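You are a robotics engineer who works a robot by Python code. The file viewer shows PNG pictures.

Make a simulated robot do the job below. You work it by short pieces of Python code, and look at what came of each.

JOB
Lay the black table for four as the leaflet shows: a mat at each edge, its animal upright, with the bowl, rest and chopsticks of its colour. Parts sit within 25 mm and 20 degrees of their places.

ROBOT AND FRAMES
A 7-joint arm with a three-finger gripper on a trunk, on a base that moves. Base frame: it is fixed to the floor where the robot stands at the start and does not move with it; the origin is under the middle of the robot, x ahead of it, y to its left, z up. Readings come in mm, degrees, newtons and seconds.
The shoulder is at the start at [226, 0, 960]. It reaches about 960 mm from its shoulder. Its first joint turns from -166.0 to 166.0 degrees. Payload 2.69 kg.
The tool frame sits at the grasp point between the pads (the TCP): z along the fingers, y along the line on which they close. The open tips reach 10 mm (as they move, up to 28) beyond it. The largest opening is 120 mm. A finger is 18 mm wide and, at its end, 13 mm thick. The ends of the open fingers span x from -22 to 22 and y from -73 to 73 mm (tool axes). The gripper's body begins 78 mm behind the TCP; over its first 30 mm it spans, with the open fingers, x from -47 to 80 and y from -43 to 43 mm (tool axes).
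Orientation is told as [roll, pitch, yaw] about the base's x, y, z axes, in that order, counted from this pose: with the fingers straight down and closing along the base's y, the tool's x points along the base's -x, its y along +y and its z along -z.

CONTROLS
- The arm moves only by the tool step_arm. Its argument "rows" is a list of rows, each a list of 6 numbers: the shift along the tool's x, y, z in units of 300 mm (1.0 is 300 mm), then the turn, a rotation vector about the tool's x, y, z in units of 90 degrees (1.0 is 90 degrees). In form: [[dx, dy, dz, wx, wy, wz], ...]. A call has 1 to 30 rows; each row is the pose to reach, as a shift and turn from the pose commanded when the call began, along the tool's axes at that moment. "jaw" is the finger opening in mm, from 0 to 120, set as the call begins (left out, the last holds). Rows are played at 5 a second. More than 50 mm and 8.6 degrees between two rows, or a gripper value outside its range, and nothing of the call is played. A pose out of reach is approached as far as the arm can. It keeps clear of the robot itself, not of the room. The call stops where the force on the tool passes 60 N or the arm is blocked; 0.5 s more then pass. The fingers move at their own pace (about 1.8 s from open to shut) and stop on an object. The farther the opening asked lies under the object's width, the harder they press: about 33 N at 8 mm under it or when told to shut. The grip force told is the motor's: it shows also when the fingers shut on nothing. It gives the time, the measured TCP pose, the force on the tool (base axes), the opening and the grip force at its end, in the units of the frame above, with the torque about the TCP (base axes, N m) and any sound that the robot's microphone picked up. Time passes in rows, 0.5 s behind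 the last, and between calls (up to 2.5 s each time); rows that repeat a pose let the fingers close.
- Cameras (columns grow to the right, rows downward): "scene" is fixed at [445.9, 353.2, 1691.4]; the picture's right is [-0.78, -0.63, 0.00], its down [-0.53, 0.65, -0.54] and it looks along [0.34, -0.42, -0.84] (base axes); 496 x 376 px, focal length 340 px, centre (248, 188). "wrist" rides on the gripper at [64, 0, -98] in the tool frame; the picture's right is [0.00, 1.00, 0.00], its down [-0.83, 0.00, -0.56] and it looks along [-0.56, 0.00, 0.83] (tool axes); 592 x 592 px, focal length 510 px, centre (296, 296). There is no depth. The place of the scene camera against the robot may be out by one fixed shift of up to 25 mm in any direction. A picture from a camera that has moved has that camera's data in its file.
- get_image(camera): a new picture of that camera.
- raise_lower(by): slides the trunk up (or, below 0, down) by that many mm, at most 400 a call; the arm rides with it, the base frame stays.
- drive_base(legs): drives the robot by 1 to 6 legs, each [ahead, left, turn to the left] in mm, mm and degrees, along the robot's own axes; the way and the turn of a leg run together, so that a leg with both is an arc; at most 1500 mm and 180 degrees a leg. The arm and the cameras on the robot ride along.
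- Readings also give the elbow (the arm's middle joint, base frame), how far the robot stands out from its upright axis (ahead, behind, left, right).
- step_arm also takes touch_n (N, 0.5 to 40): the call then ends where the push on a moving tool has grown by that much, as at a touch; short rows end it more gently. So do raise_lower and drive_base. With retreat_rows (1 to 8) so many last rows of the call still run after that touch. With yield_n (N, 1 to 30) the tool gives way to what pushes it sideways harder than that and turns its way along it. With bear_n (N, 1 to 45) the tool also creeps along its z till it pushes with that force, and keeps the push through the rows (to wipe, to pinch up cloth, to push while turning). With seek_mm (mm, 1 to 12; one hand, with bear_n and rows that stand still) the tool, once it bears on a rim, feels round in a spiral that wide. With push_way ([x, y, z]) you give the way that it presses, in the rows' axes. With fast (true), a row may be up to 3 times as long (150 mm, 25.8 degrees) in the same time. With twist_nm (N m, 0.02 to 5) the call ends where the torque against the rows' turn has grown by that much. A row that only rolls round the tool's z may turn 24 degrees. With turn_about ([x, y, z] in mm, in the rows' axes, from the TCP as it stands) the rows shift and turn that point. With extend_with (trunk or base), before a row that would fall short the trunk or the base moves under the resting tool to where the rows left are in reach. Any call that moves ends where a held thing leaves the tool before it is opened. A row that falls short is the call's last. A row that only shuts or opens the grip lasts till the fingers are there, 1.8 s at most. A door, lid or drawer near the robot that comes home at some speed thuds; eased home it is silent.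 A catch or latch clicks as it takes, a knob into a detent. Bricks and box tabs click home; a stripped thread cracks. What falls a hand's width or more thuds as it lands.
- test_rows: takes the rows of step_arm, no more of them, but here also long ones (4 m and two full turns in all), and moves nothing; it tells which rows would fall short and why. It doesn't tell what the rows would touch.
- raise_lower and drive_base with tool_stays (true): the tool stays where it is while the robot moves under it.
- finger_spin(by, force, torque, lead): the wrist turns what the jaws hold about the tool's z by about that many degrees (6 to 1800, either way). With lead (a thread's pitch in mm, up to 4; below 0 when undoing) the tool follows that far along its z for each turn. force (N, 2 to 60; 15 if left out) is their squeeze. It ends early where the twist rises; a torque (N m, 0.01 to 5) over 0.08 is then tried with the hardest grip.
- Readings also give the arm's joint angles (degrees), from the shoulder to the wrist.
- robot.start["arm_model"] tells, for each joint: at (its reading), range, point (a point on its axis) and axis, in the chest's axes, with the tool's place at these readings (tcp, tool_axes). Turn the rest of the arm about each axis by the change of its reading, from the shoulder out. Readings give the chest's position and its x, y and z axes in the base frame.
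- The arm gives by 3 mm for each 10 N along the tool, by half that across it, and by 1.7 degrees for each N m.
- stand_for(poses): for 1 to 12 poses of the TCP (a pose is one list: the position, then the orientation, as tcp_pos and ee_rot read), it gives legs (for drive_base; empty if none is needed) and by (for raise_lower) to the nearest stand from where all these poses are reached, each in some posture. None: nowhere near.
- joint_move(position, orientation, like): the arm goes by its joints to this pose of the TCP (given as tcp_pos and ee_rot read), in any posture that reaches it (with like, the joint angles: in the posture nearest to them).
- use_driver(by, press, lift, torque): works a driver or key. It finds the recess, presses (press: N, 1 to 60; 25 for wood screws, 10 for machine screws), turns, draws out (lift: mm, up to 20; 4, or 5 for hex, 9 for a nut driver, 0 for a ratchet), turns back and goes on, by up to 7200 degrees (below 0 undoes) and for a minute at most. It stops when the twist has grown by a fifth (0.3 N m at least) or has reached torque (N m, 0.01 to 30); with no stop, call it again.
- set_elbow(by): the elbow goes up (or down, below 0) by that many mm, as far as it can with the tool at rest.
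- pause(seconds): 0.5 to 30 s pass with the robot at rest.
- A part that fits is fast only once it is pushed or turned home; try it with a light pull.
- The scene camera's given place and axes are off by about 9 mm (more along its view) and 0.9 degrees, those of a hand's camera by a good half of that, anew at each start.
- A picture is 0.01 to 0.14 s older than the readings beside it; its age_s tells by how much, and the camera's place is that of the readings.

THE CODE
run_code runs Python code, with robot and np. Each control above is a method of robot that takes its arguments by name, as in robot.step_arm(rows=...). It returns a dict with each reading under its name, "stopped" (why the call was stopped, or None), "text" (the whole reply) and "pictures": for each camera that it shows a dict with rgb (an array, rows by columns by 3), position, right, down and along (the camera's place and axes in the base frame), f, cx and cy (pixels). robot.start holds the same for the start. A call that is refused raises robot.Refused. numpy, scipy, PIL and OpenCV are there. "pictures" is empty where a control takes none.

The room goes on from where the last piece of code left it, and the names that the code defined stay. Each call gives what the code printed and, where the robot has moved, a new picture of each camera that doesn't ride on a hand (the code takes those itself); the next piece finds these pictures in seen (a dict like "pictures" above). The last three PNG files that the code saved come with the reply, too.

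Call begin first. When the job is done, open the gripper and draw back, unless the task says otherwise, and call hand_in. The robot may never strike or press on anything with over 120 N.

Request:
begin()

```text
The code runs in /workdir/runs/start0.
clock: 0.0
tcp_pos: [467.2, 204.7, 979.5]
ee_rot: [0.0, 0.0, -0.1]
force: [1.2, -0.4, -0.1]
torque: [0.0, 0.02, -0.01]
opening: 119.8
finger_force: 0.0
joint angles: [-106.8, 106.5, 54.3, 123.0, -124.9, -108.3, -27.4]
elbow: [154.5, 334.5, 1083.0]
trunk travel left (down, up): [-537.0, 76.0]
robot x, y, heading: [0.9, -0.4, 0.2]
stands out: [516.0, 306.0, 409.0, 306.0]
chest position: [124.4, 0.5, 961.1]
chest axes: [[1.0, 0.0, 0.0], [0.0, 1.0, 0.0], [0.0, 0.0, 1.0]]
at 0 s; pictures: scene
```

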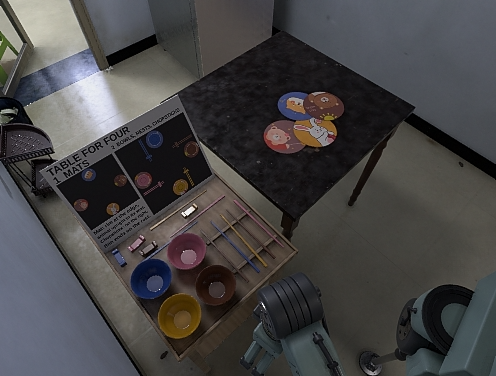

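```python
import numpy as np, cv2
from PIL import Image
print({k:v for k,v in robot.start.items() if k not in ('pictures','text')})
s=robot.get_image(camera='scene'); w=robot.get_image(camera='wrist')
print(s.keys())
for r in (s,w):
    for k,p in r['pictures'].items():
        print(k,{a:b for a,b in p.items() if a!='rgb'})
p=s['pictures']['scene']
Image.fromarray(p['rgb']).resize((1488,1128),Image.LANCZOS).save('s.png')
Image.fromarray(w['pictures']['wrist']['rgb']).save('w.png')
```

```text
{'stopped': None, 'clock': 0.0, 'tcp_pos': [467.2, 204.7, 979.5], 'ee_rot': [0.0, 0.0, -0.1], 'force': [1.2, -0.4, -0.1], 'torque': [0.0, 0.02, -0.01], 'opening': 119.8, 'finger_force': 0.0, 'joint angles': [-106.8, 106.5, 54.3, 123.0, -124.9, -108.3, -27.4], 'elbow': [154.5, 334.5, 1083.0], 'trunk travel left (down, up)': [-537.0, 76.0], 'robot x, y, heading': [0.9, -0.4, 0.2], 'stands out': [516.0, 306.0, 409.0, 306.0], 'chest position': [124.4, 0.5, 961.1], 'chest axes': [[1.0, 0.0, 0.0], [0.0, 1.0, 0.0], [0.0, 0.0, 1.0]], 'arm_model': {'at': [-106.78, 106.54, 54.29, 123.0, -124.92, -108.32, -27.4], 'range': [[-164.0, 164.0], [-66.0, 124.0], [-147.0, 147.0], [2.0, 147.0], [-164.0, 164.0], [-115.0, 115.0], [-172.0, 172.0]], 'point': [[100.0, 0.0, 100.0], [100.0, 0.0, 0.0], [70.1, 99.1, 30.8], [29.5, 333.1, 122.3], [134.3, 311.3, 177.6], [340.6, 204.4, 254.5], [340.6, 204.4, 184.5]], 'axis': [[0.0, 0.0, -1.0], [0.9574, 0.2887, 0.0], [-0.2767, 0.9178, 0.2848], [0.4921, 0.3899, -0.7784], [0.8429, -0.4368, 0.3141], [-0.4601, -0.8879, -0.0001], [-0.0001, 0.0002, -1.0]], 'slides': [False, False, False, False, False, False, False], 'tcp': [340.6, 204.5, 19.1], 'tool_axes': [[-1.0, -0.0002, 0.0001], [-0.0002, 1.0, 0.0002], [-0.0001, 0.0002, -1.0]]}}
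dict_keys(['stopped', 'text', 'taken', 'pictures'])
scene {'position': array([ 445.9,  353.2, 1691.4]), 'right': array([-0.779, -0.627,  0.   ]), 'down': array([-0.5267,  0.6543, -0.5427]), 'along': array([ 0.3403, -0.4228, -0.8399]), 'f': 340.3, 'cx': 248.0, 'cy': 188.0, 'age_s': 0.022}
wrist {'position': array([ 402.9,  205. , 1076.9]), 'right': array([-4.e-03,  1.e+00,  7.e-04]), 'down': array([0.8316, 0.003 , 0.5554]), 'along': array([ 0.5554,  0.0027, -0.8316]), 'f': 510.2, 'cx': 296.0, 'cy': 296.0, 'age_s': 0.028}
at 0 s; pictures: s.png, w.png
```

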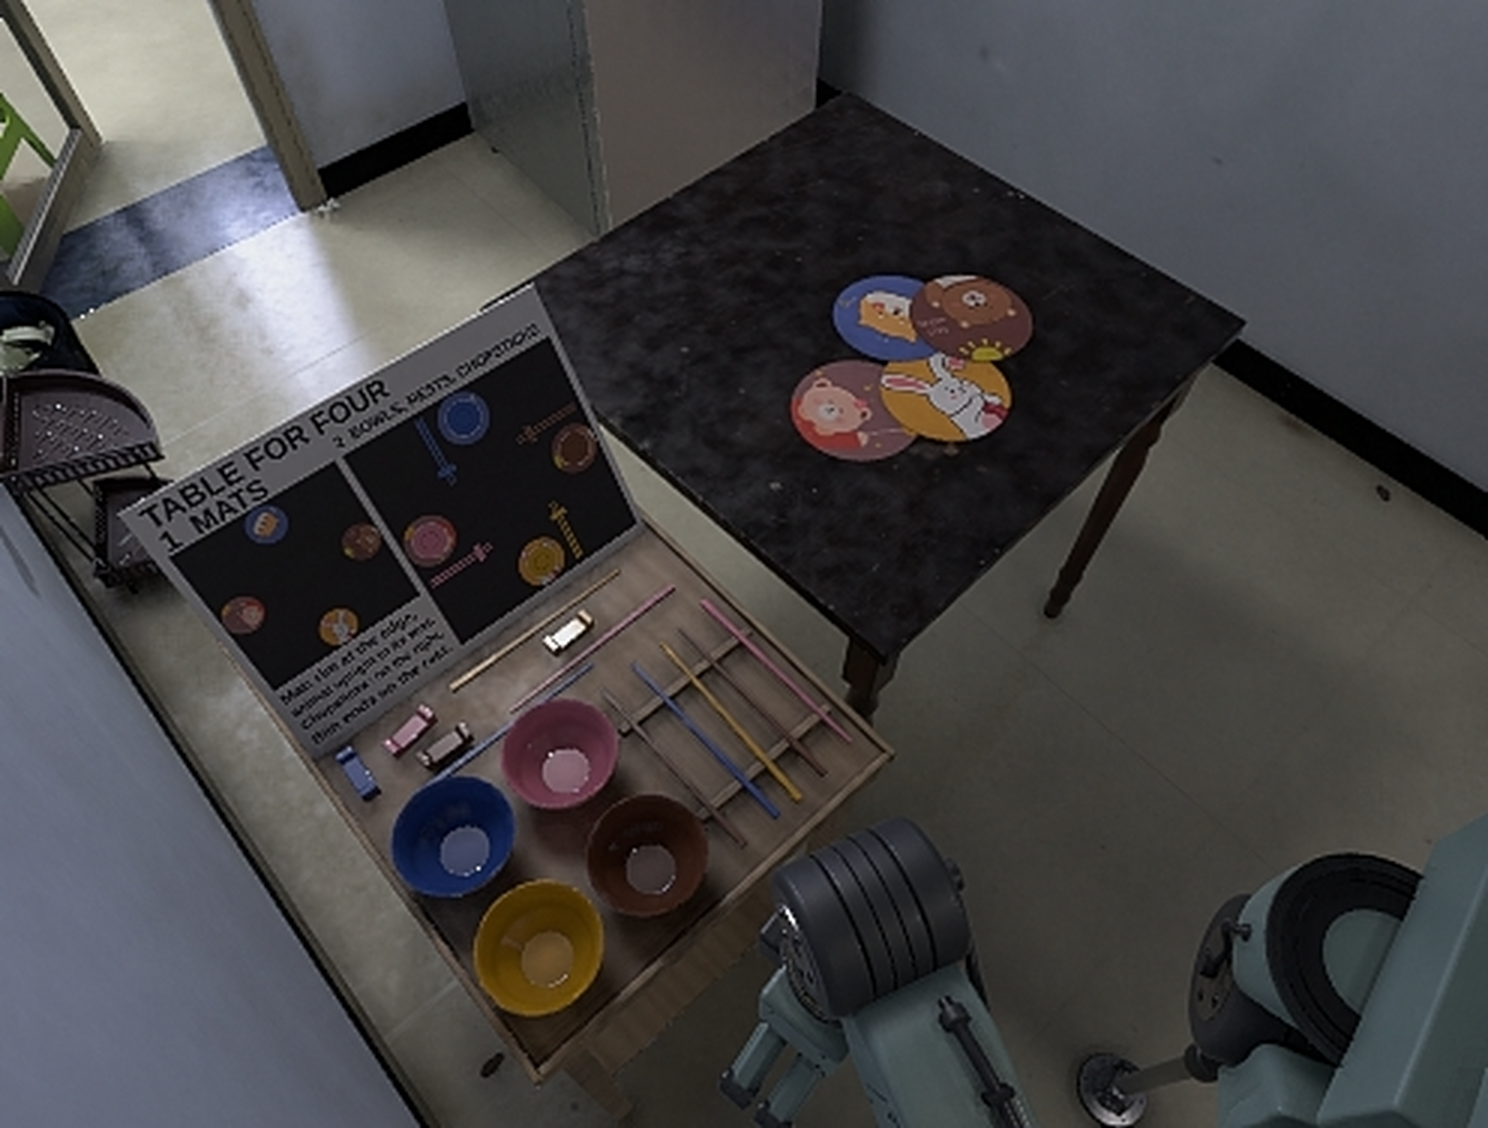

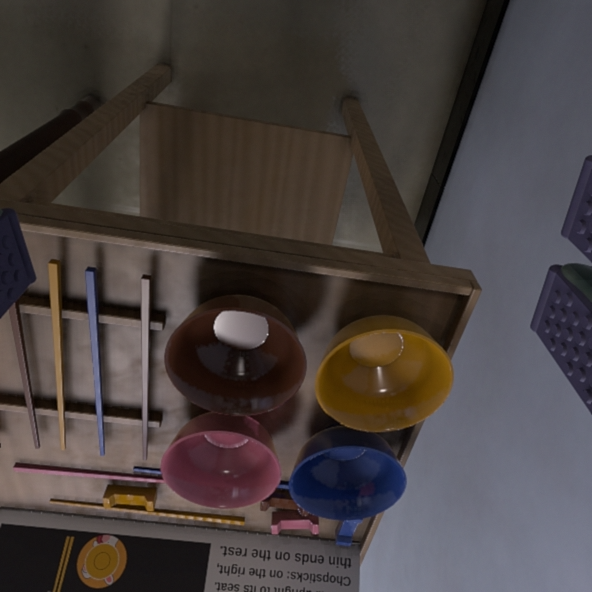

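```python
from scipy.spatial.transform import Rotation as Rot
R0=np.diag([-1.,1,-1])
def RM(e): return Rot.from_euler('xyz',e,degrees=True).as_matrix()@R0
def EU(R): return Rot.from_matrix(R@R0.T).as_euler('xyz',degrees=True)
def ray(p,u,v):
    d=np.array(p['along'])+np.array(p['right'])*(u-p['cx'])/p['f']+np.array(p['down'])*(v-p['cy'])/p['f']
    return np.array(p['position'],float),d/np.linalg.norm(d)
def onz(p,u,v,z):
    o,d=ray(p,u,v); return o+d*(z-o[2])/d[2]
def proj(p,X):
    d=np.array(X,float)-p['position']; z=d@p['along']
    return np.stack([p['cx']+p['f']*(d@p['right'])/z,p['cy']+p['f']*(d@p['down'])/z],-1)
def tri(obs):
    A=np.zeros((3,3));b=np.zeros(3)
    for p,u,v in obs:
        o,d=ray(p,u,v);M=np.eye(3)-np.outer(d,d);A+=M;b+=M@o
    X=np.linalg.solve(A,b)
    return X.round(1),[np.round(proj(p,X)-[u,v],1).tolist() for p,u,v in obs]
S0=s['pictures']['scene'];W0=w['pictures']['wrist']
print(tri([(S0,538/3,1078/3),(W0,481,288)]))
print('pink chopstick',tri([(S0,672/3,590/3),(W0,15,467)]))
print('yellow chop',tri([(S0,798/3,798/3),(W0,54,262)]))
print('blue chop',tri([(S0,777/3,815/3),(W0,91,268)]))
for z in (700,750):
    print(z)
    for n,(u,v) in dict(A=(845,92),B=(1245,322),C=(886,655),D=(482,305)).items():
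        print(n,onz(S0,u/3,v/3,z).round())
Image.fromarray(S0['rgb'][85:265,30:230]).resize((1400,1260),Image.LANCZOS).save('s.png')
```

```text
(array([659.9, 381.6, 674.8]), [[0.0, -1.1], [2.2, -1.7]])
pink chopstick (array([874.9, -79.9, 715.7]), [[5.4, -2.7], [20.3, 2.5]])
yellow chop (array([617.6,  27.4, 717.5]), [[5.7, -2.5], [23.7, 7.6]])
blue chop (array([627.6,  50.7, 706.2]), [[5.1, -3.0], [21.7, 5.0]])
700
A [1299. -972.  700.]
B [ 561. -881.  700.]
C [ 652. -151.  700.]
D [1397. -251.  700.]
750
A [1256. -905.  750.]
B [ 556. -819.  750.]
C [ 642. -126.  750.]
D [1349. -220.  750.]
at 0 s; pictures: s.png
```

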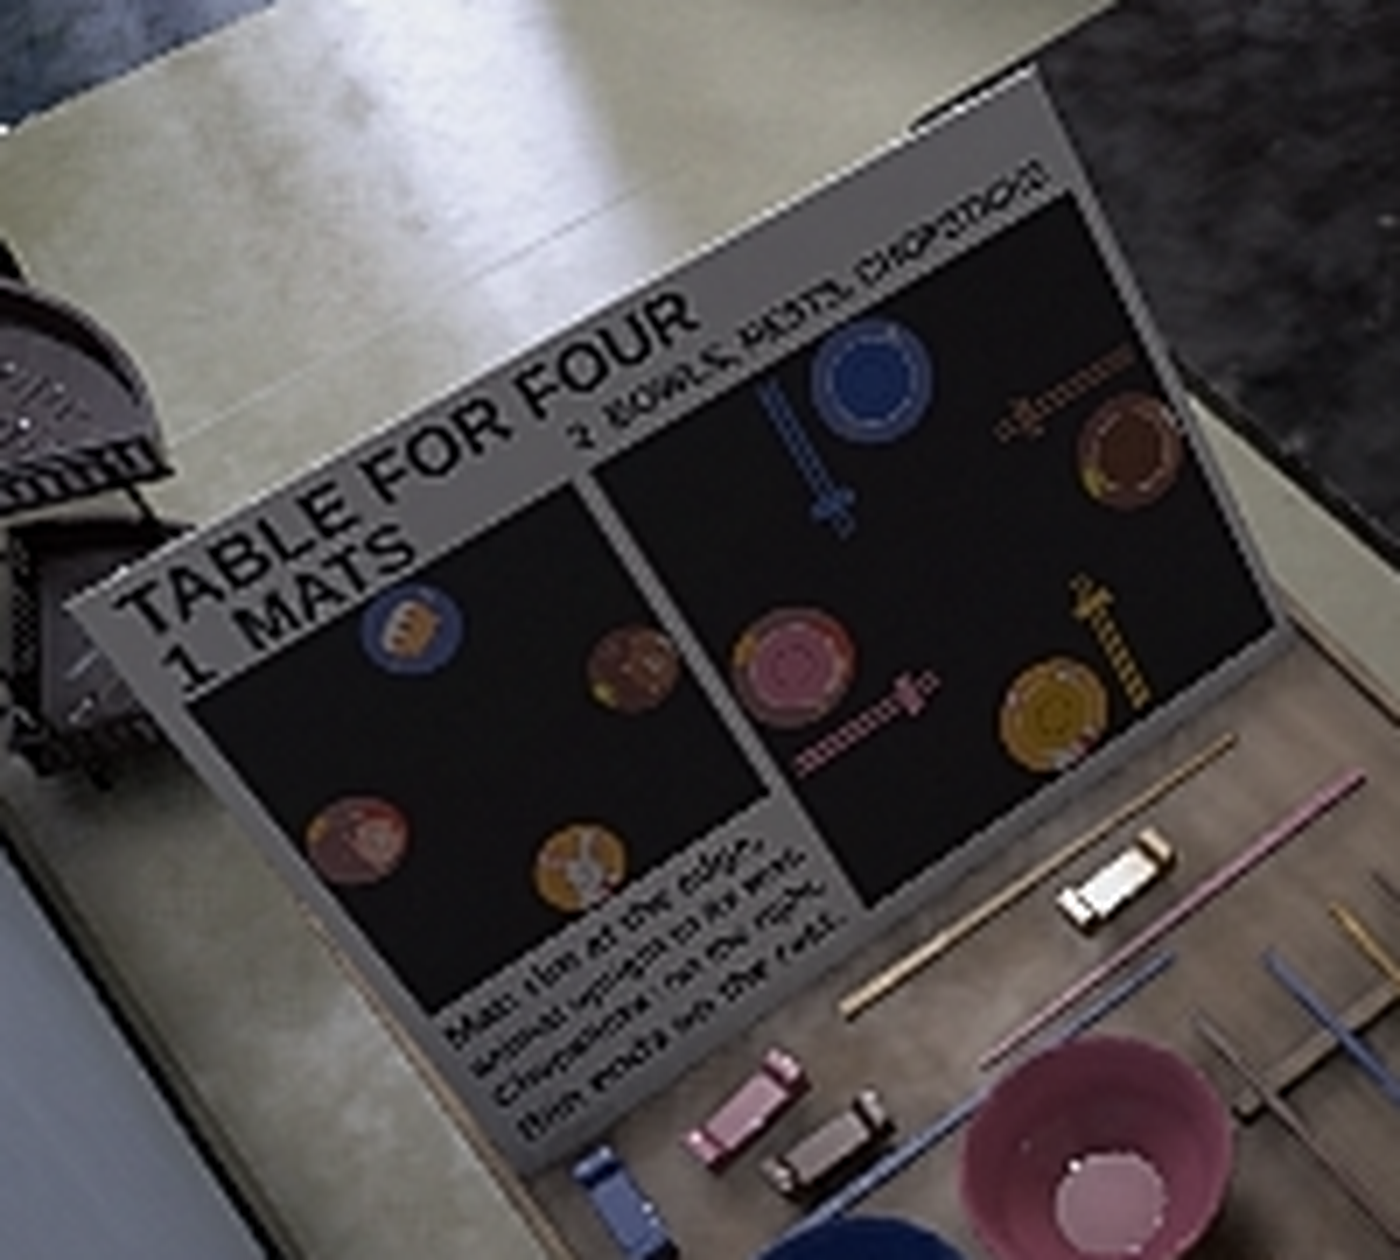

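```python
LAST=dict(robot.start)
def upd(r):
    global LAST
    if 'tcp_pos' in r: LAST=r
    return r
def cur(): return np.array(LAST['tcp_pos'],float),RM(LAST['ee_rot'])
def brief(r):
    print('t',r.get('clock'),'pos',r.get('tcp_pos'),'rot',r.get('ee_rot'),'F',r.get('force'),'open',r.get('opening'),'gf',r.get('finger_force'),'J',r.get('joint angles'),'STOP' if r.get('stopped') else '',r.get('stopped') or '', r.get('sound') or '')
def mkrows(wps,step=40,astep=7.5,base=None):
    p0,Ra=base if base is not None else cur()
    rows=[];pp,Rp=p0,Ra
    for p,R in wps:
        p=np.array(p,float)
        if R is None: R=Rp
        R=np.array(R,float)
        if R.shape==(3,): R=RM(R)
        rv=Rot.from_matrix(Rp.T@R).as_rotvec()
        n=int(max(1,np.ceil(np.linalg.norm(p-pp)/step),np.ceil(np.degrees(np.linalg.norm(rv))/astep)))
        for i in range(1,n+1):
            pi=pp+(p-pp)*i/n;Ri=Rp@Rot.from_rotvec(rv*i/n).as_matrix()
            rows.append(list(Ra.T@(pi-p0)/300)+list(Rot.from_matrix(Ra.T@Ri).as_rotvec()/(np.pi/2)))
        pp,Rp=p,R
    return [[float(x) for x in r] for r in rows]
def go(p,R=None,step=40,astep=7.5,q=False,**kw):
    for it in range(6):
        rows=mkrows([(p,R)],step,astep)
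        if R is None: R=cur()[1]
        r=upd(robot.step_arm(rows=rows[:30],**kw))
        if len(rows)<=30 or r['stopped']: break
    if not q or r['stopped']: brief(r)
    return r
def test(wps):
    rows=mkrows(wps,400,45)
    r=robot.test_rows(rows=rows);print(r['text']);return r
PICS={}
def wpic(name=None,rot=True,scale=2):
    p=robot.get_image(camera='wrist')['pictures']['wrist']
    if name:
        PICS[name]=p
        im=Image.fromarray(p['rgb']).resize((592*scale,592*scale),Image.LANCZOS)
        im.save(name+'.png')
    return p
r=go([680,130,1000],[0,-20,0])
print(r['text'])
wpic('w1')
```

```text
t 1.7 pos [675.4, 130.0, 1000.8] rot [0.5, -19.7, 0.2] F [0.1, -0.1, -0.2] open 119.8 gf 0.0 J [-79.8, 110.3, 62.7, 109.9, -106.9, -91.4, -37.8]   
clock: 1.7
tcp_pos: [675.4, 130.0, 1000.8]
ee_rot: [0.5, -19.7, 0.2]
force: [0.1, -0.1, -0.2]
torque: [-0.02, -0.02, -0.02]
opening: 119.8
finger_force: 0.0
joint angles: [-79.8, 110.3, 62.7, 109.9, -106.9, -91.4, -37.8]
elbow: [315.9, 320.0, 1103.1]
joints allow a turn about the tool's z of: [210.0, -40.0]
trunk travel left (down, up): [-537.0, 76.0]
robot x, y, heading: [0.9, -0.4, 0.2]
stands out: [700.0, 306.0, 395.0, 306.0]
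chest position: [126.8, -0.6, 961.0]
chest axes: [[1.0, 0.0, 0.0003], [0.0, 1.0, 0.0001], [-0.0003, -0.0001, 1.0]]
at 2 s; pictures: scene, w1.png
```

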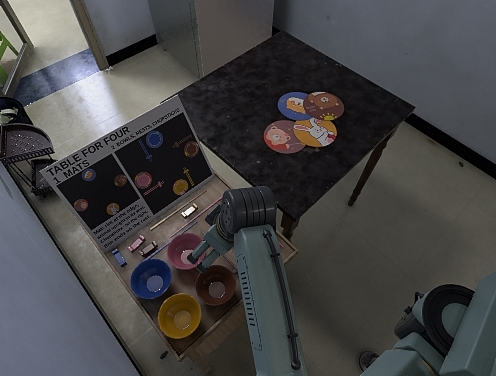

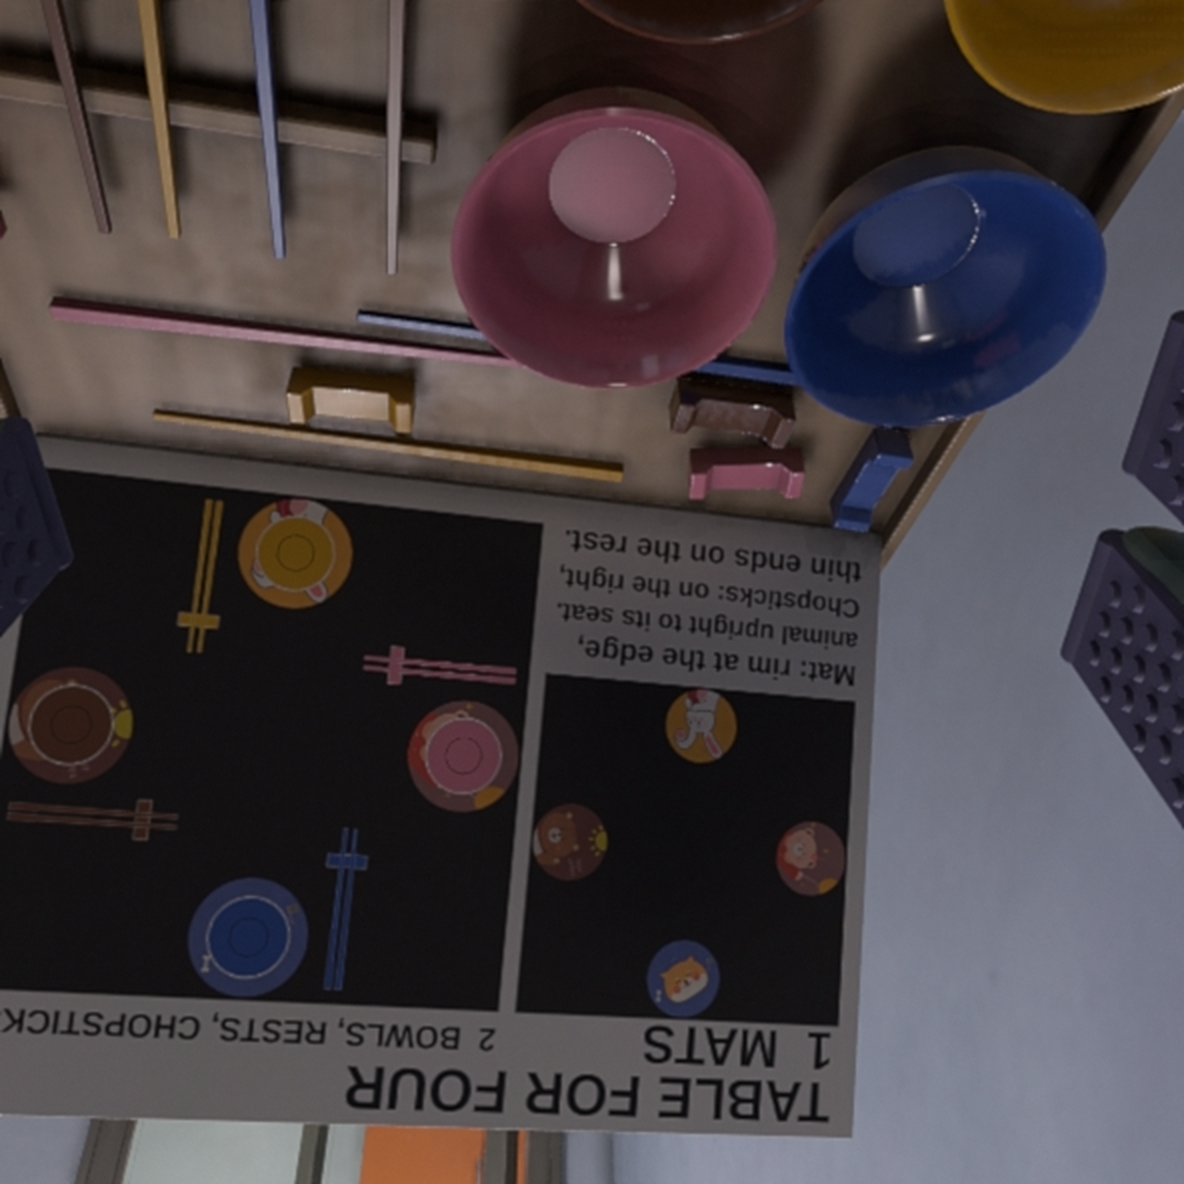

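```python
W1=PICS['w1']
r=upd(robot.pause(seconds=0.5));brief(r)
print(W1['position'])
print('leaflet BL', tri([(W1,880/2,537/2),(W0,360,546)]))
print('leaflet TL', tri([(W1,851/2,1136/2),(S0,119/3,513/3)]))
print('leaflet BL', tri([(W1,880/2,537/2),(S0,315/3,757/3)]))
print('pink end', tri([(W1,52/2,310/2),(W0,15,467)]))
print('yellow thin', tri([(W1,155/2,414/2),(W0,51,501)]))
print('brown thin', tri([(W1,392/2,272/2),(W0,145,458)]))
r=go([760,20,980],[0,-28,0]);r=upd(robot.pause(seconds=0.5));brief(r)
wpic('w2')
```

```text
t 2.2 pos [675.9, 131.0, 999.0] rot [-0.1, -19.9, 0.5] F [0.1, -0.7, -0.8] open 119.8 gf 0.1 J [-80.0, 110.0, 62.5, 110.1, -106.8, -91.1, -37.8]   
[ 581.7  129.2 1070.6]
leaflet BL (array([982.9, 282.5, 738.9]), [[0.7, 0.8], [-0.7, -0.7]])
leaflet TL (array([1192.9,  282.4,  976.7]), [[6.9, -3.5], [1.5, -3.0]])
leaflet BL (array([1062.3,  313.5,  670.8]), [[0.9, -0.8], [0.0, -0.5]])
pink end (array([845.4, -83.9, 735.2]), [[-0.6, -0.1], [0.5, -0.0]])
yellow thin (array([899.4, -59.9, 737.9]), [[-0.4, -0.0], [0.3, 0.0]])
brown thin (array([819.7,  57. , 744.2]), [[-0.6, -0.2], [0.4, 0.1]])
t 3.5 pos [765.7, 20.1, 979.3] rot [0.3, -27.8, -0.7] F [-0.4, 0.2, -0.4] open 119.8 gf 0.1 J [-60.9, 110.0, 69.5, 106.6, -93.9, -85.0, -50.2]   
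t 4.0 pos [765.5, 20.3, 979.5] rot [0.2, -27.9, -0.7] F [0.5, 0.1, 0.4] open 119.8 gf 0.1 J [-61.1, 109.9, 69.4, 106.8, -93.9, -84.9, -50.2]
at 4 s; pictures: scene, w2.png
```

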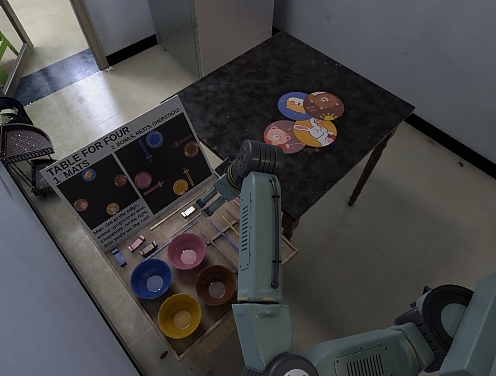

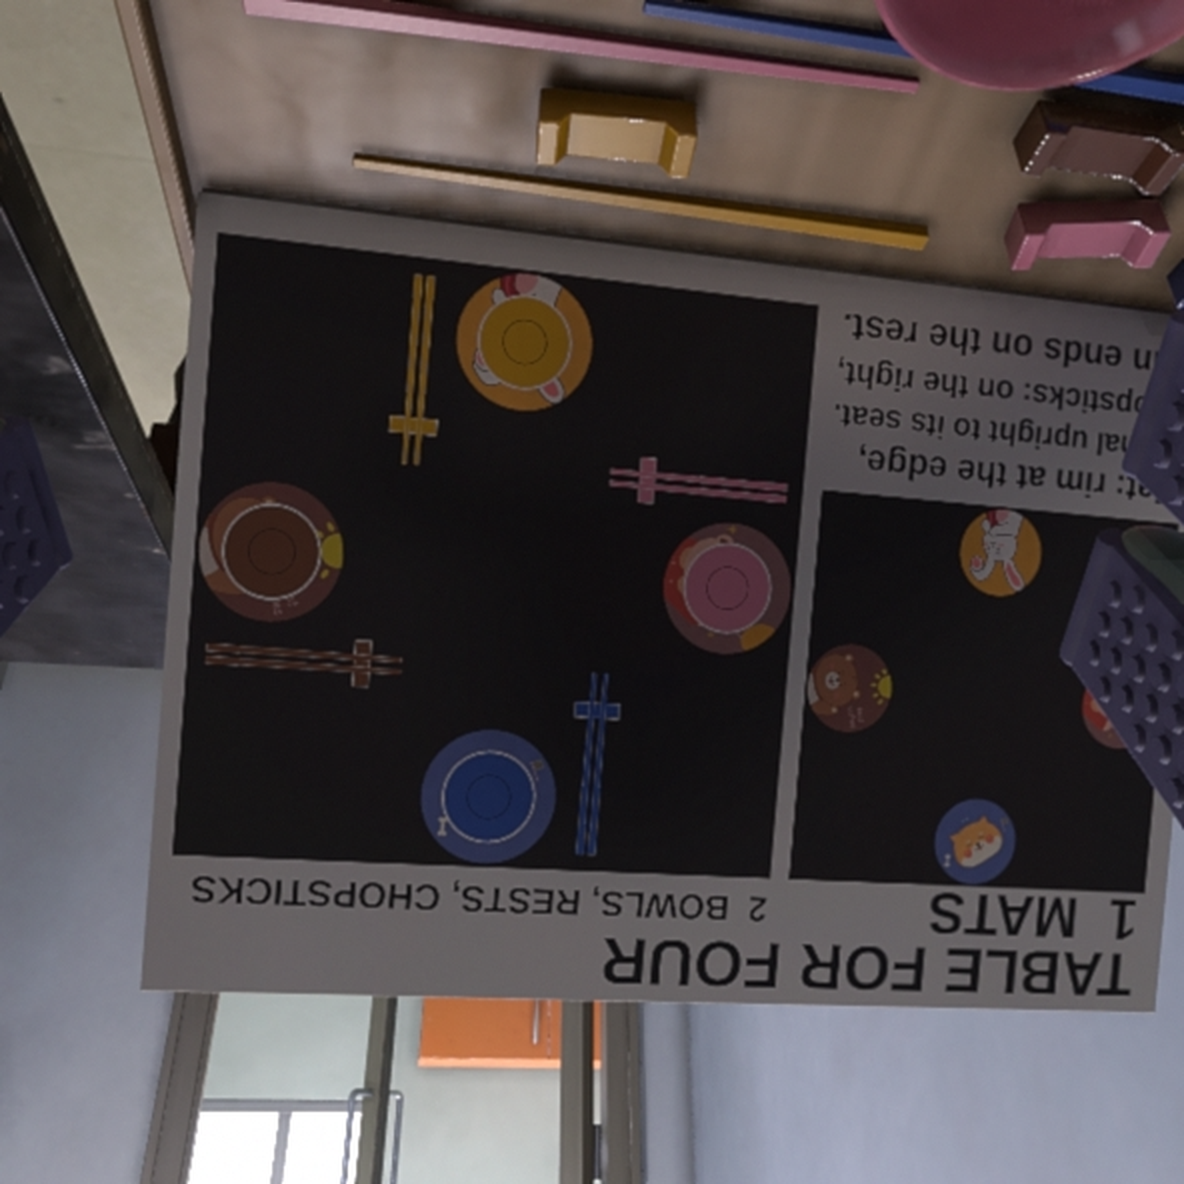

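```python
W2=PICS['w2']
print('TL', tri([(W1,851/2,1136/2),(W2,1155/2,1010/2)]))
print('p2 BL', tri([(W1,543/2,523/2),(W2,819/2,305/2)]))
print('p2 TL', tri([(W1,498/2,1010/2),(W2,770/2,878/2)]))
print('p1 BR', tri([(W1,546/2,674/2),(W2,823/2,491/2)]))
print('p1 TL', tri([(W1,838/2,1025/2),(W2,1144/2,891/2)]))
print('y thin', tri([(W1,155/2,414/2),(W2,355/2,160/2)]))
print('y thick', tri([(W1,622/2,472/2),(W2,927/2,238/2)]))
r=go([880,170,960],[0,-28,-5]);r=upd(robot.pause(seconds=0.5));brief(r)
wpic('w3')
```

```text
TL (array([1133.6,  260.5,  987.8]), [[-0.0, -1.1], [0.0, 1.2]])
p2 BL (array([963.6, 110.3, 745.8]), [[-0.0, 0.0], [0.0, -0.0]])
p2 TL (array([1077.4,   91.2,  944. ]), [[0.1, -0.8], [-0.0, 0.9]])
p1 BR (array([1000.6,  112.2,  809.2]), [[-0.1, -0.3], [0.1, 0.4]])
p1 TL (array([1108.9,  255.7,  943. ]), [[-0.0, -1.0], [0.1, 1.1]])
y thin (array([904. , -61.8, 733.8]), [[0.3, 0.5], [-0.3, -0.7]])
y thick (array([941.7, 148.7, 732.5]), [[0.0, 0.4], [-0.0, -0.5]])
t 5.5 pos [876.8, 167.8, 961.4] rot [-0.1, -28.3, -4.8] F [0.6, -0.2, 0.1] open 119.8 gf 0.0 J [-57.9, 102.6, 73.5, 77.4, -90.9, -81.5, -17.3]   
t 6.0 pos [878.5, 168.9, 960.3] rot [0.0, -28.4, -4.7] F [-0.3, 0.5, 0.3] open 119.8 gf 0.1 J [-57.9, 102.6, 73.5, 77.4, -90.8, -81.4, -17.3]
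at 6 s; pictures: scene, w3.png
```

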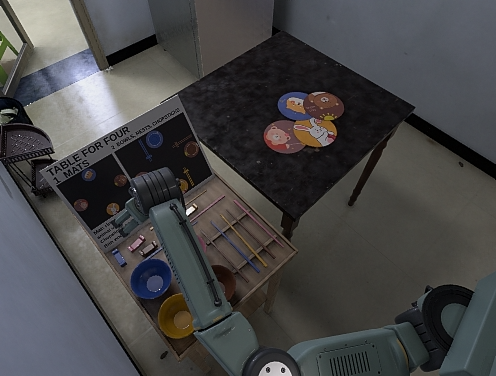

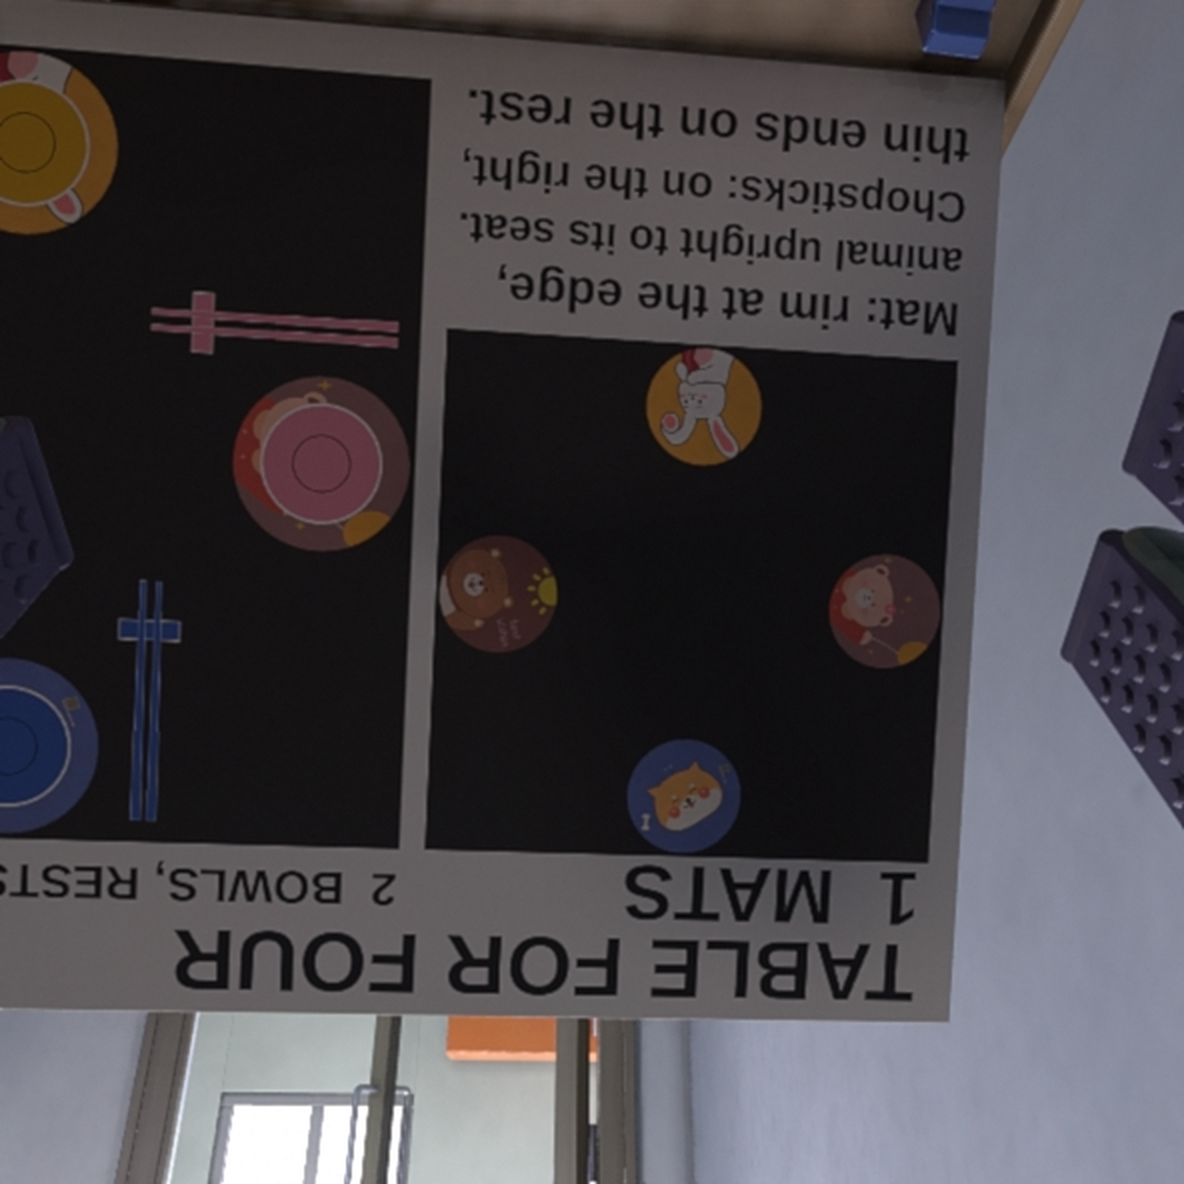

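```python
W3=PICS['w3']
def rect(img,quad,N=1000):
    H=cv2.getPerspectiveTransform(np.float32(quad),np.float32([[0,0],[N,0],[N,N],[0,N]]))
    return cv2.warpPerspective(img,H,(N,N),flags=cv2.INTER_CUBIC)
def gam(im,g=0.6): return (255*(im/255.)**g).astype(np.uint8)
q1=np.array([[928,861],[425,848],[447,328],[957,361]])/2-0.5
q2=np.array([[770,878],[173,854],[218,233],[819,305]])/2-0.5
Image.fromarray(gam(rect(W3['rgb'],q1,1200))).save('p1.png')
Image.fromarray(gam(rect(W2['rgb'],q2,1200))).save('p2.png')
```

```text
at 6 s; pictures: p1.png, p2.png
```

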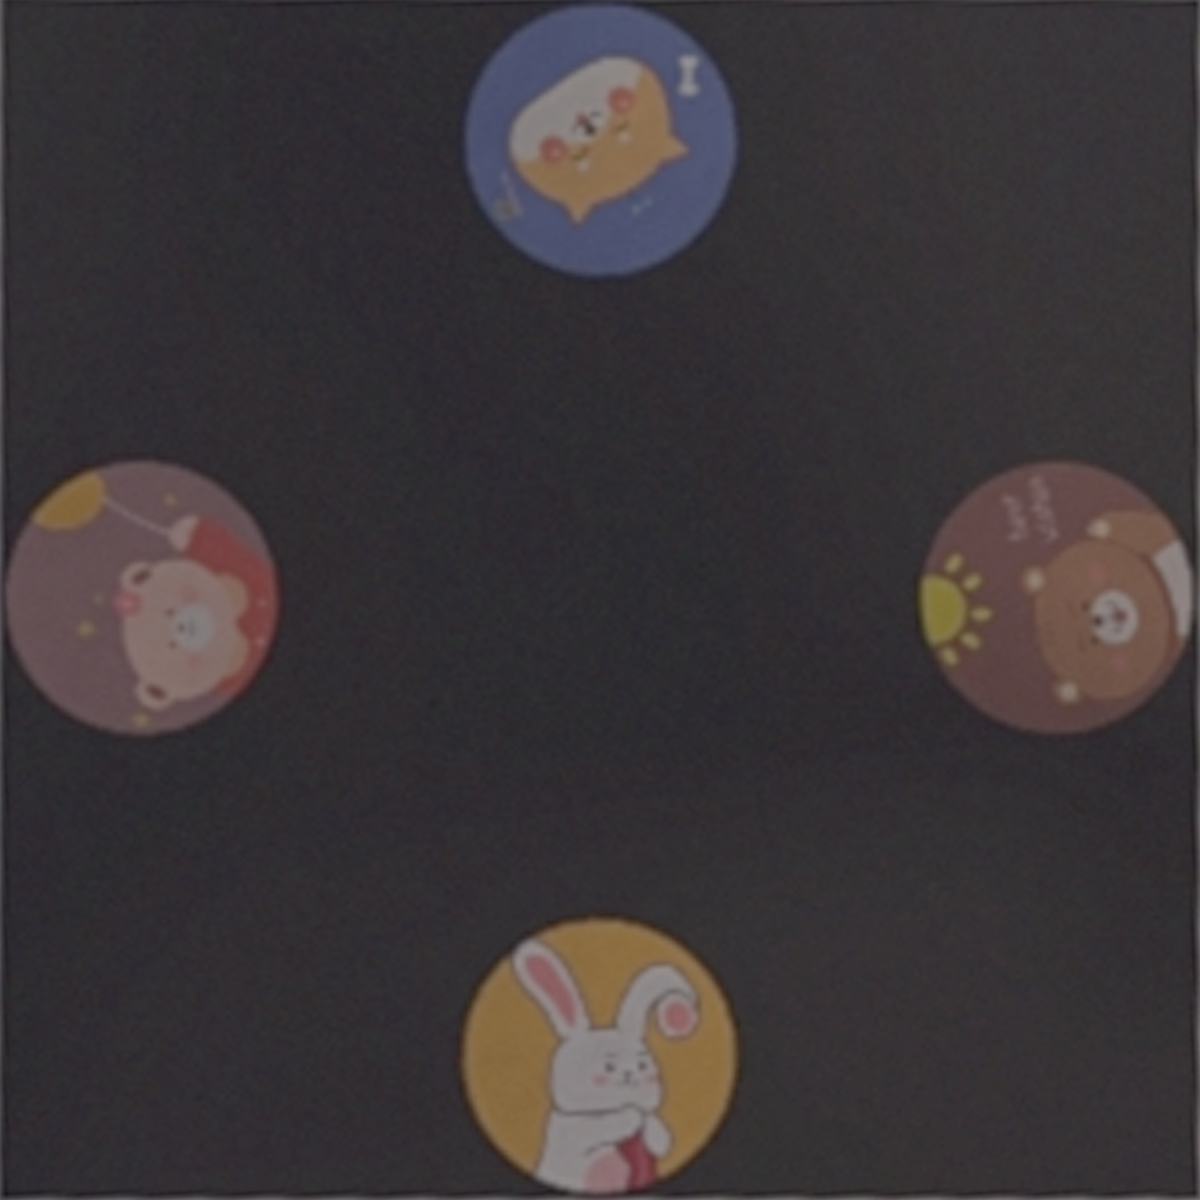

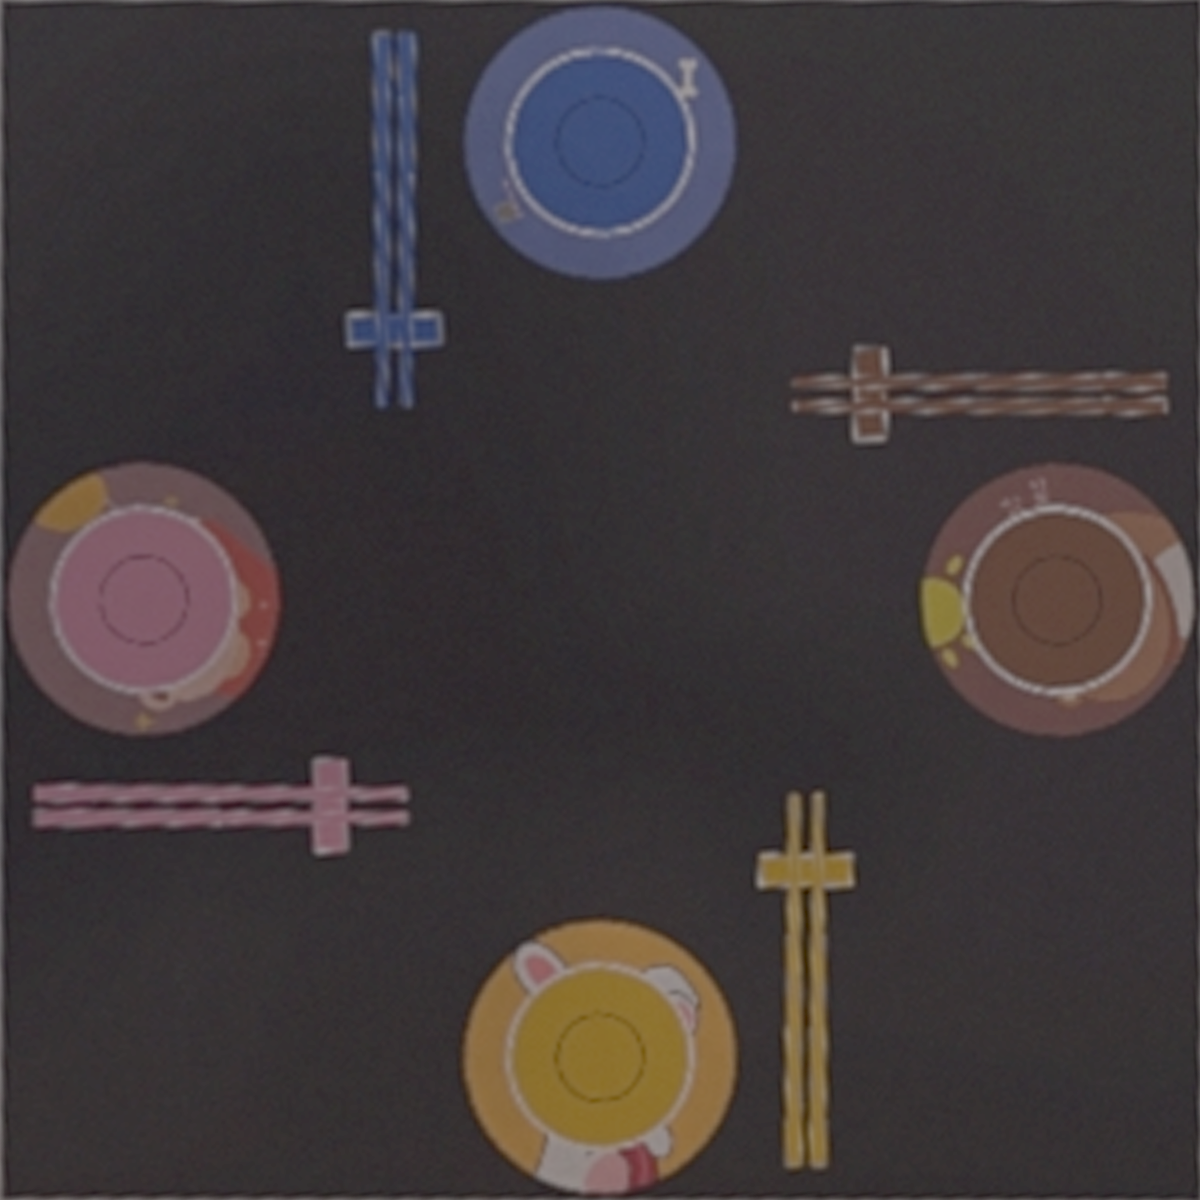

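```python
import datetime
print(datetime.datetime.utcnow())
r=go([700,0,1010],[0,0,-30])
r=go([680,-250,1030],[0,0,-50]);r=upd(robot.pause(seconds=0.5));brief(r);print(r['text'])
wpic('w4')
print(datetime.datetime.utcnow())
```

```text
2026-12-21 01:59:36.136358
t 7.9 pos [698.4, -1.5, 1014.4] rot [-0.1, 0.0, -29.8] F [0.3, -0.2, -0.4] open 119.8 gf 0.1 J [-51.1, 113.5, 68.1, 91.3, -115.5, -109.4, -19.4]   
t 9.8 pos [679.0, -247.2, 1028.1] rot [0.0, 0.1, -50.0] F [-1.0, 0.3, 0.0] open 119.8 gf 0.1 J [-16.9, 118.3, 75.5, 79.2, -116.4, -108.0, -20.2]   
t 10.3 pos [680.5, -248.4, 1027.6] rot [0.0, -0.2, -50.0] F [0.0, 0.4, -0.4] open 119.8 gf 0.1 J [-16.9, 118.2, 75.4, 79.3, -116.3, -107.7, -20.3]   
clock: 10.3
tcp_pos: [680.5, -248.4, 1027.6]
ee_rot: [0.0, -0.2, -50.0]
force: [0.0, 0.4, -0.4]
mean force: [-0.08, -0.19, 0.38]
torque: [0.01, 0.04, 0.01]
opening: 119.8
finger_force: 0.1
joint angles: [-16.9, 118.2, 75.4, 79.3, -116.3, -107.7, -20.3]
elbow: [532.7, 58.0, 1137.6]
trunk travel left (down, up): [-537.0, 76.0]
robot x, y, heading: [0.9, -0.4, 0.2]
stands out: [754.0, 306.0, 306.0, 306.0]
chest position: [125.1, 0.3, 960.4]
chest axes: [[1.0, 0.0, 0.0], [0.0, 1.0, 0.0], [0.0, 0.0, 1.0]]
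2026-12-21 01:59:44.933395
at 10 s; pictures: scene, w4.png
```

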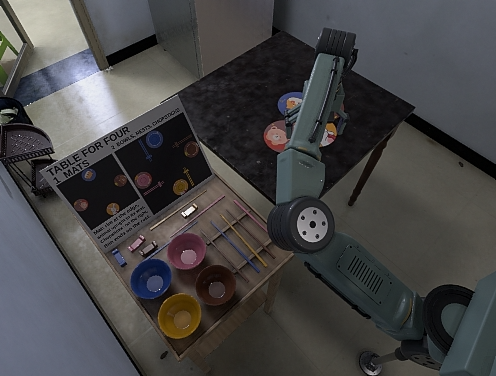

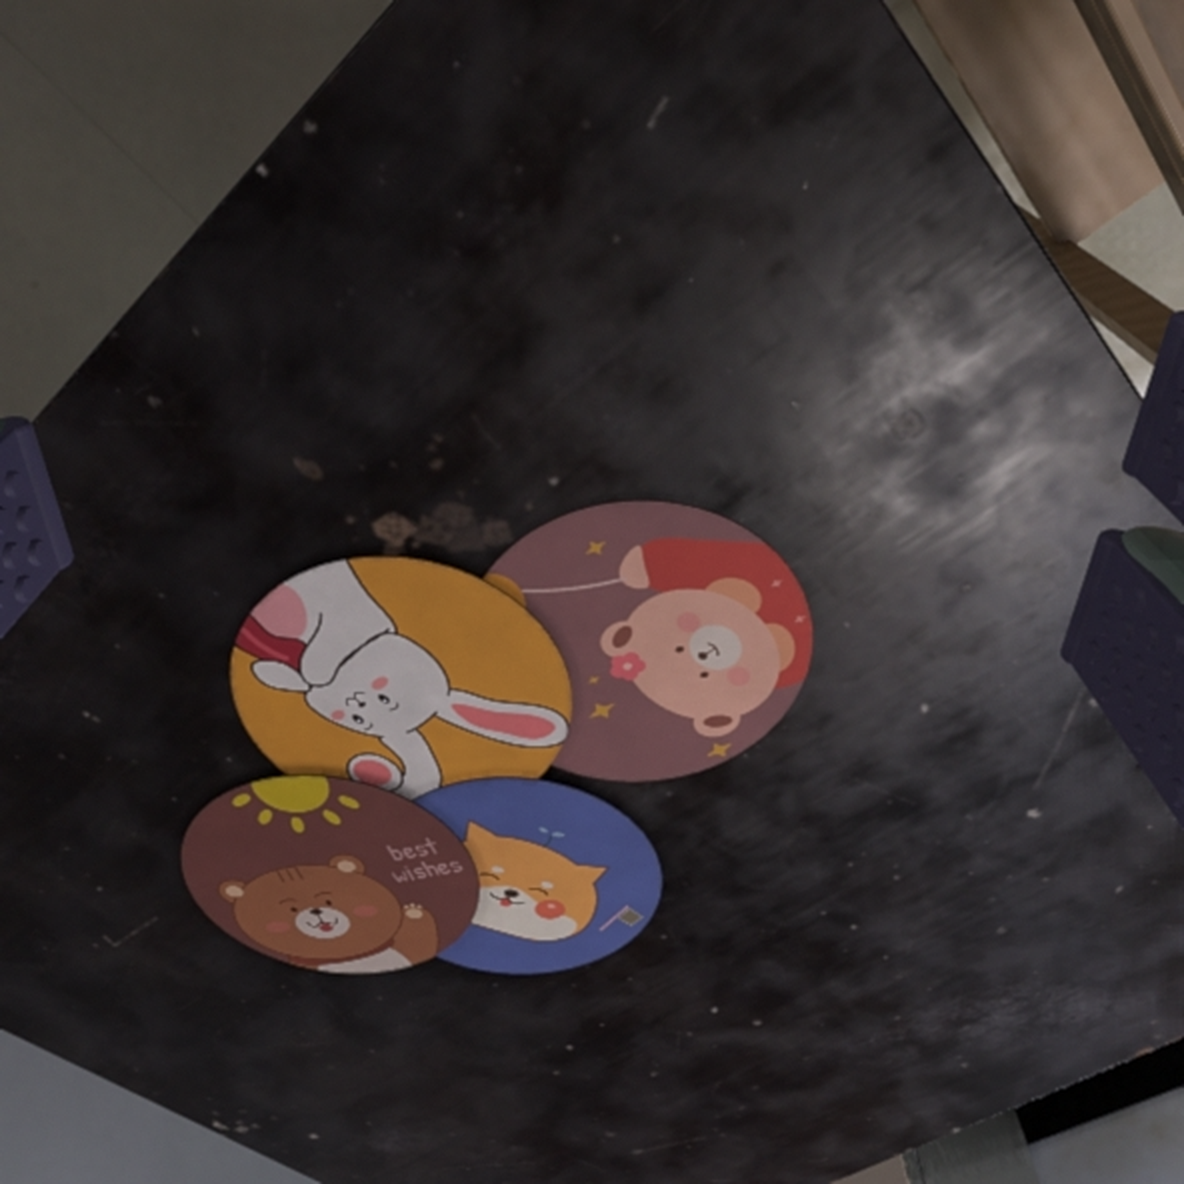

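```python
POSE={}
def shot(name,settle=0.6,scale=2):
    r=upd(robot.pause(seconds=settle))
    p=wpic(name,scale=scale);p['tcp']=np.array(r['tcp_pos']);p['R']=RM(r['ee_rot']);p['base']=r['robot x, y, heading']
    return p
shot('c0')
for i,(p,e) in enumerate([([720,-400,950],[0,15,-20]),([640,-480,930],[0,0,0]),([780,-330,930],[0,10,-75]),([800,-380,900],[0,20,-110])]):
    test([(p,e)])
```

```text
would fall short: row 1 (row 1: joint 6 at its end (1 is at the shoulder); short by 5.0 mm and 1.0 degrees; the last pose is in reach with the trunk moved by 50.0 mm; with extend_with the robot looks for a place from which the rows are in reach)
every row is in reach
every row is in reach
would fall short: row 2 (row 2: the arm is stretched; short by 6.0 mm and 2.0 degrees; the last pose is in reach with the trunk moved by 50.0 mm; with extend_with the robot looks for a place from which the rows are in reach)
at 11 s; pictures: scene, c0.png
```

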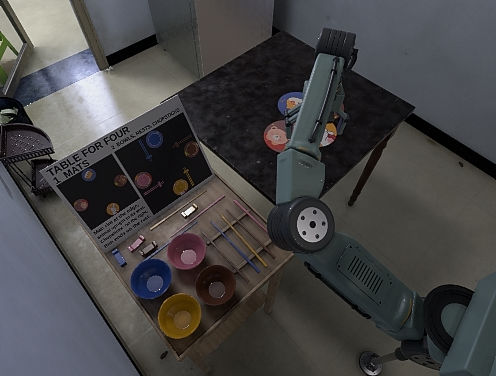

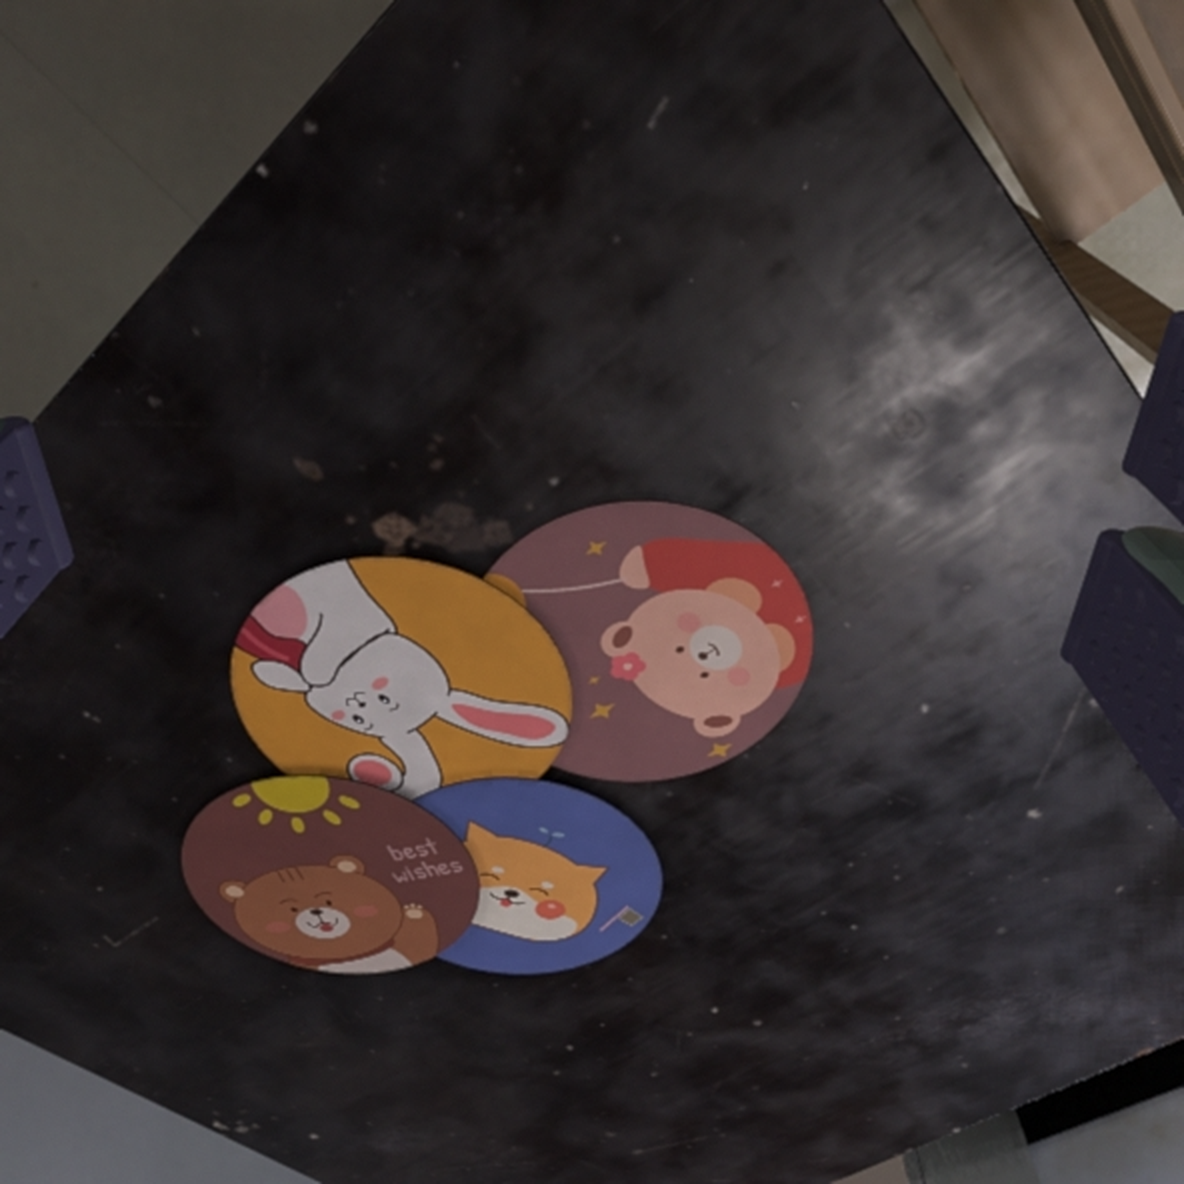

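```python
for i,(p,e) in enumerate([([700,-400,930],[0,8,-20]),([630,-480,930],[0,0,10]),([780,-330,930],[0,8,-75]),([840,-330,900],[10,0,-110]),([720,-430,860],[0,0,-35])]):
    r=go(p,e); shot('c%d'%(i+1),scale=1)
ims=[PICS['c%d'%i]['rgb'] for i in range(6)]
Image.fromarray(np.vstack([np.hstack(ims[:3]),np.hstack(ims[3:])])).save('m.png')
import os
for i in range(1,6): os.remove('c%d.png'%i)
```

```text
t 12.4 pos [696.4, -398.9, 930.6] rot [0.2, 8.3, -20.0] F [-0.5, 0.3, -0.1] open 119.8 gf 0.1 J [12.6, 110.6, 92.6, 51.0, -113.7, -106.9, -46.2]   
t 14.4 pos [630.0, -480.1, 927.9] rot [-0.2, -0.1, 10.2] F [-0.5, 0.2, -0.6] open 119.8 gf 0.0 J [18.6, 114.6, 96.6, 59.8, -114.5, -96.8, -88.5]   
t 17.7 pos [781.4, -329.0, 931.0] rot [-0.2, 8.1, -75.3] F [-0.2, 0.1, -0.1] open 119.8 gf 0.0 J [11.7, 109.7, 94.5, 40.1, -103.2, -109.7, 23.4]   
t 20.0 pos [840.3, -332.2, 900.9] rot [10.0, 0.2, -110.4] F [-0.2, -0.5, 0.2] open 119.8 gf 0.0 J [2.7, 106.6, 90.7, 50.5, -97.7, -91.8, 56.6]   
t 23.2 pos [719.2, -430.7, 860.0] rot [-0.1, 0.1, -34.5] F [0.3, 0.9, -0.1] open 119.8 gf 0.0 J [12.5, 105.4, 94.1, 55.9, -105.0, -95.2, -34.0]
at 24 s; pictures: scene, m.png
```

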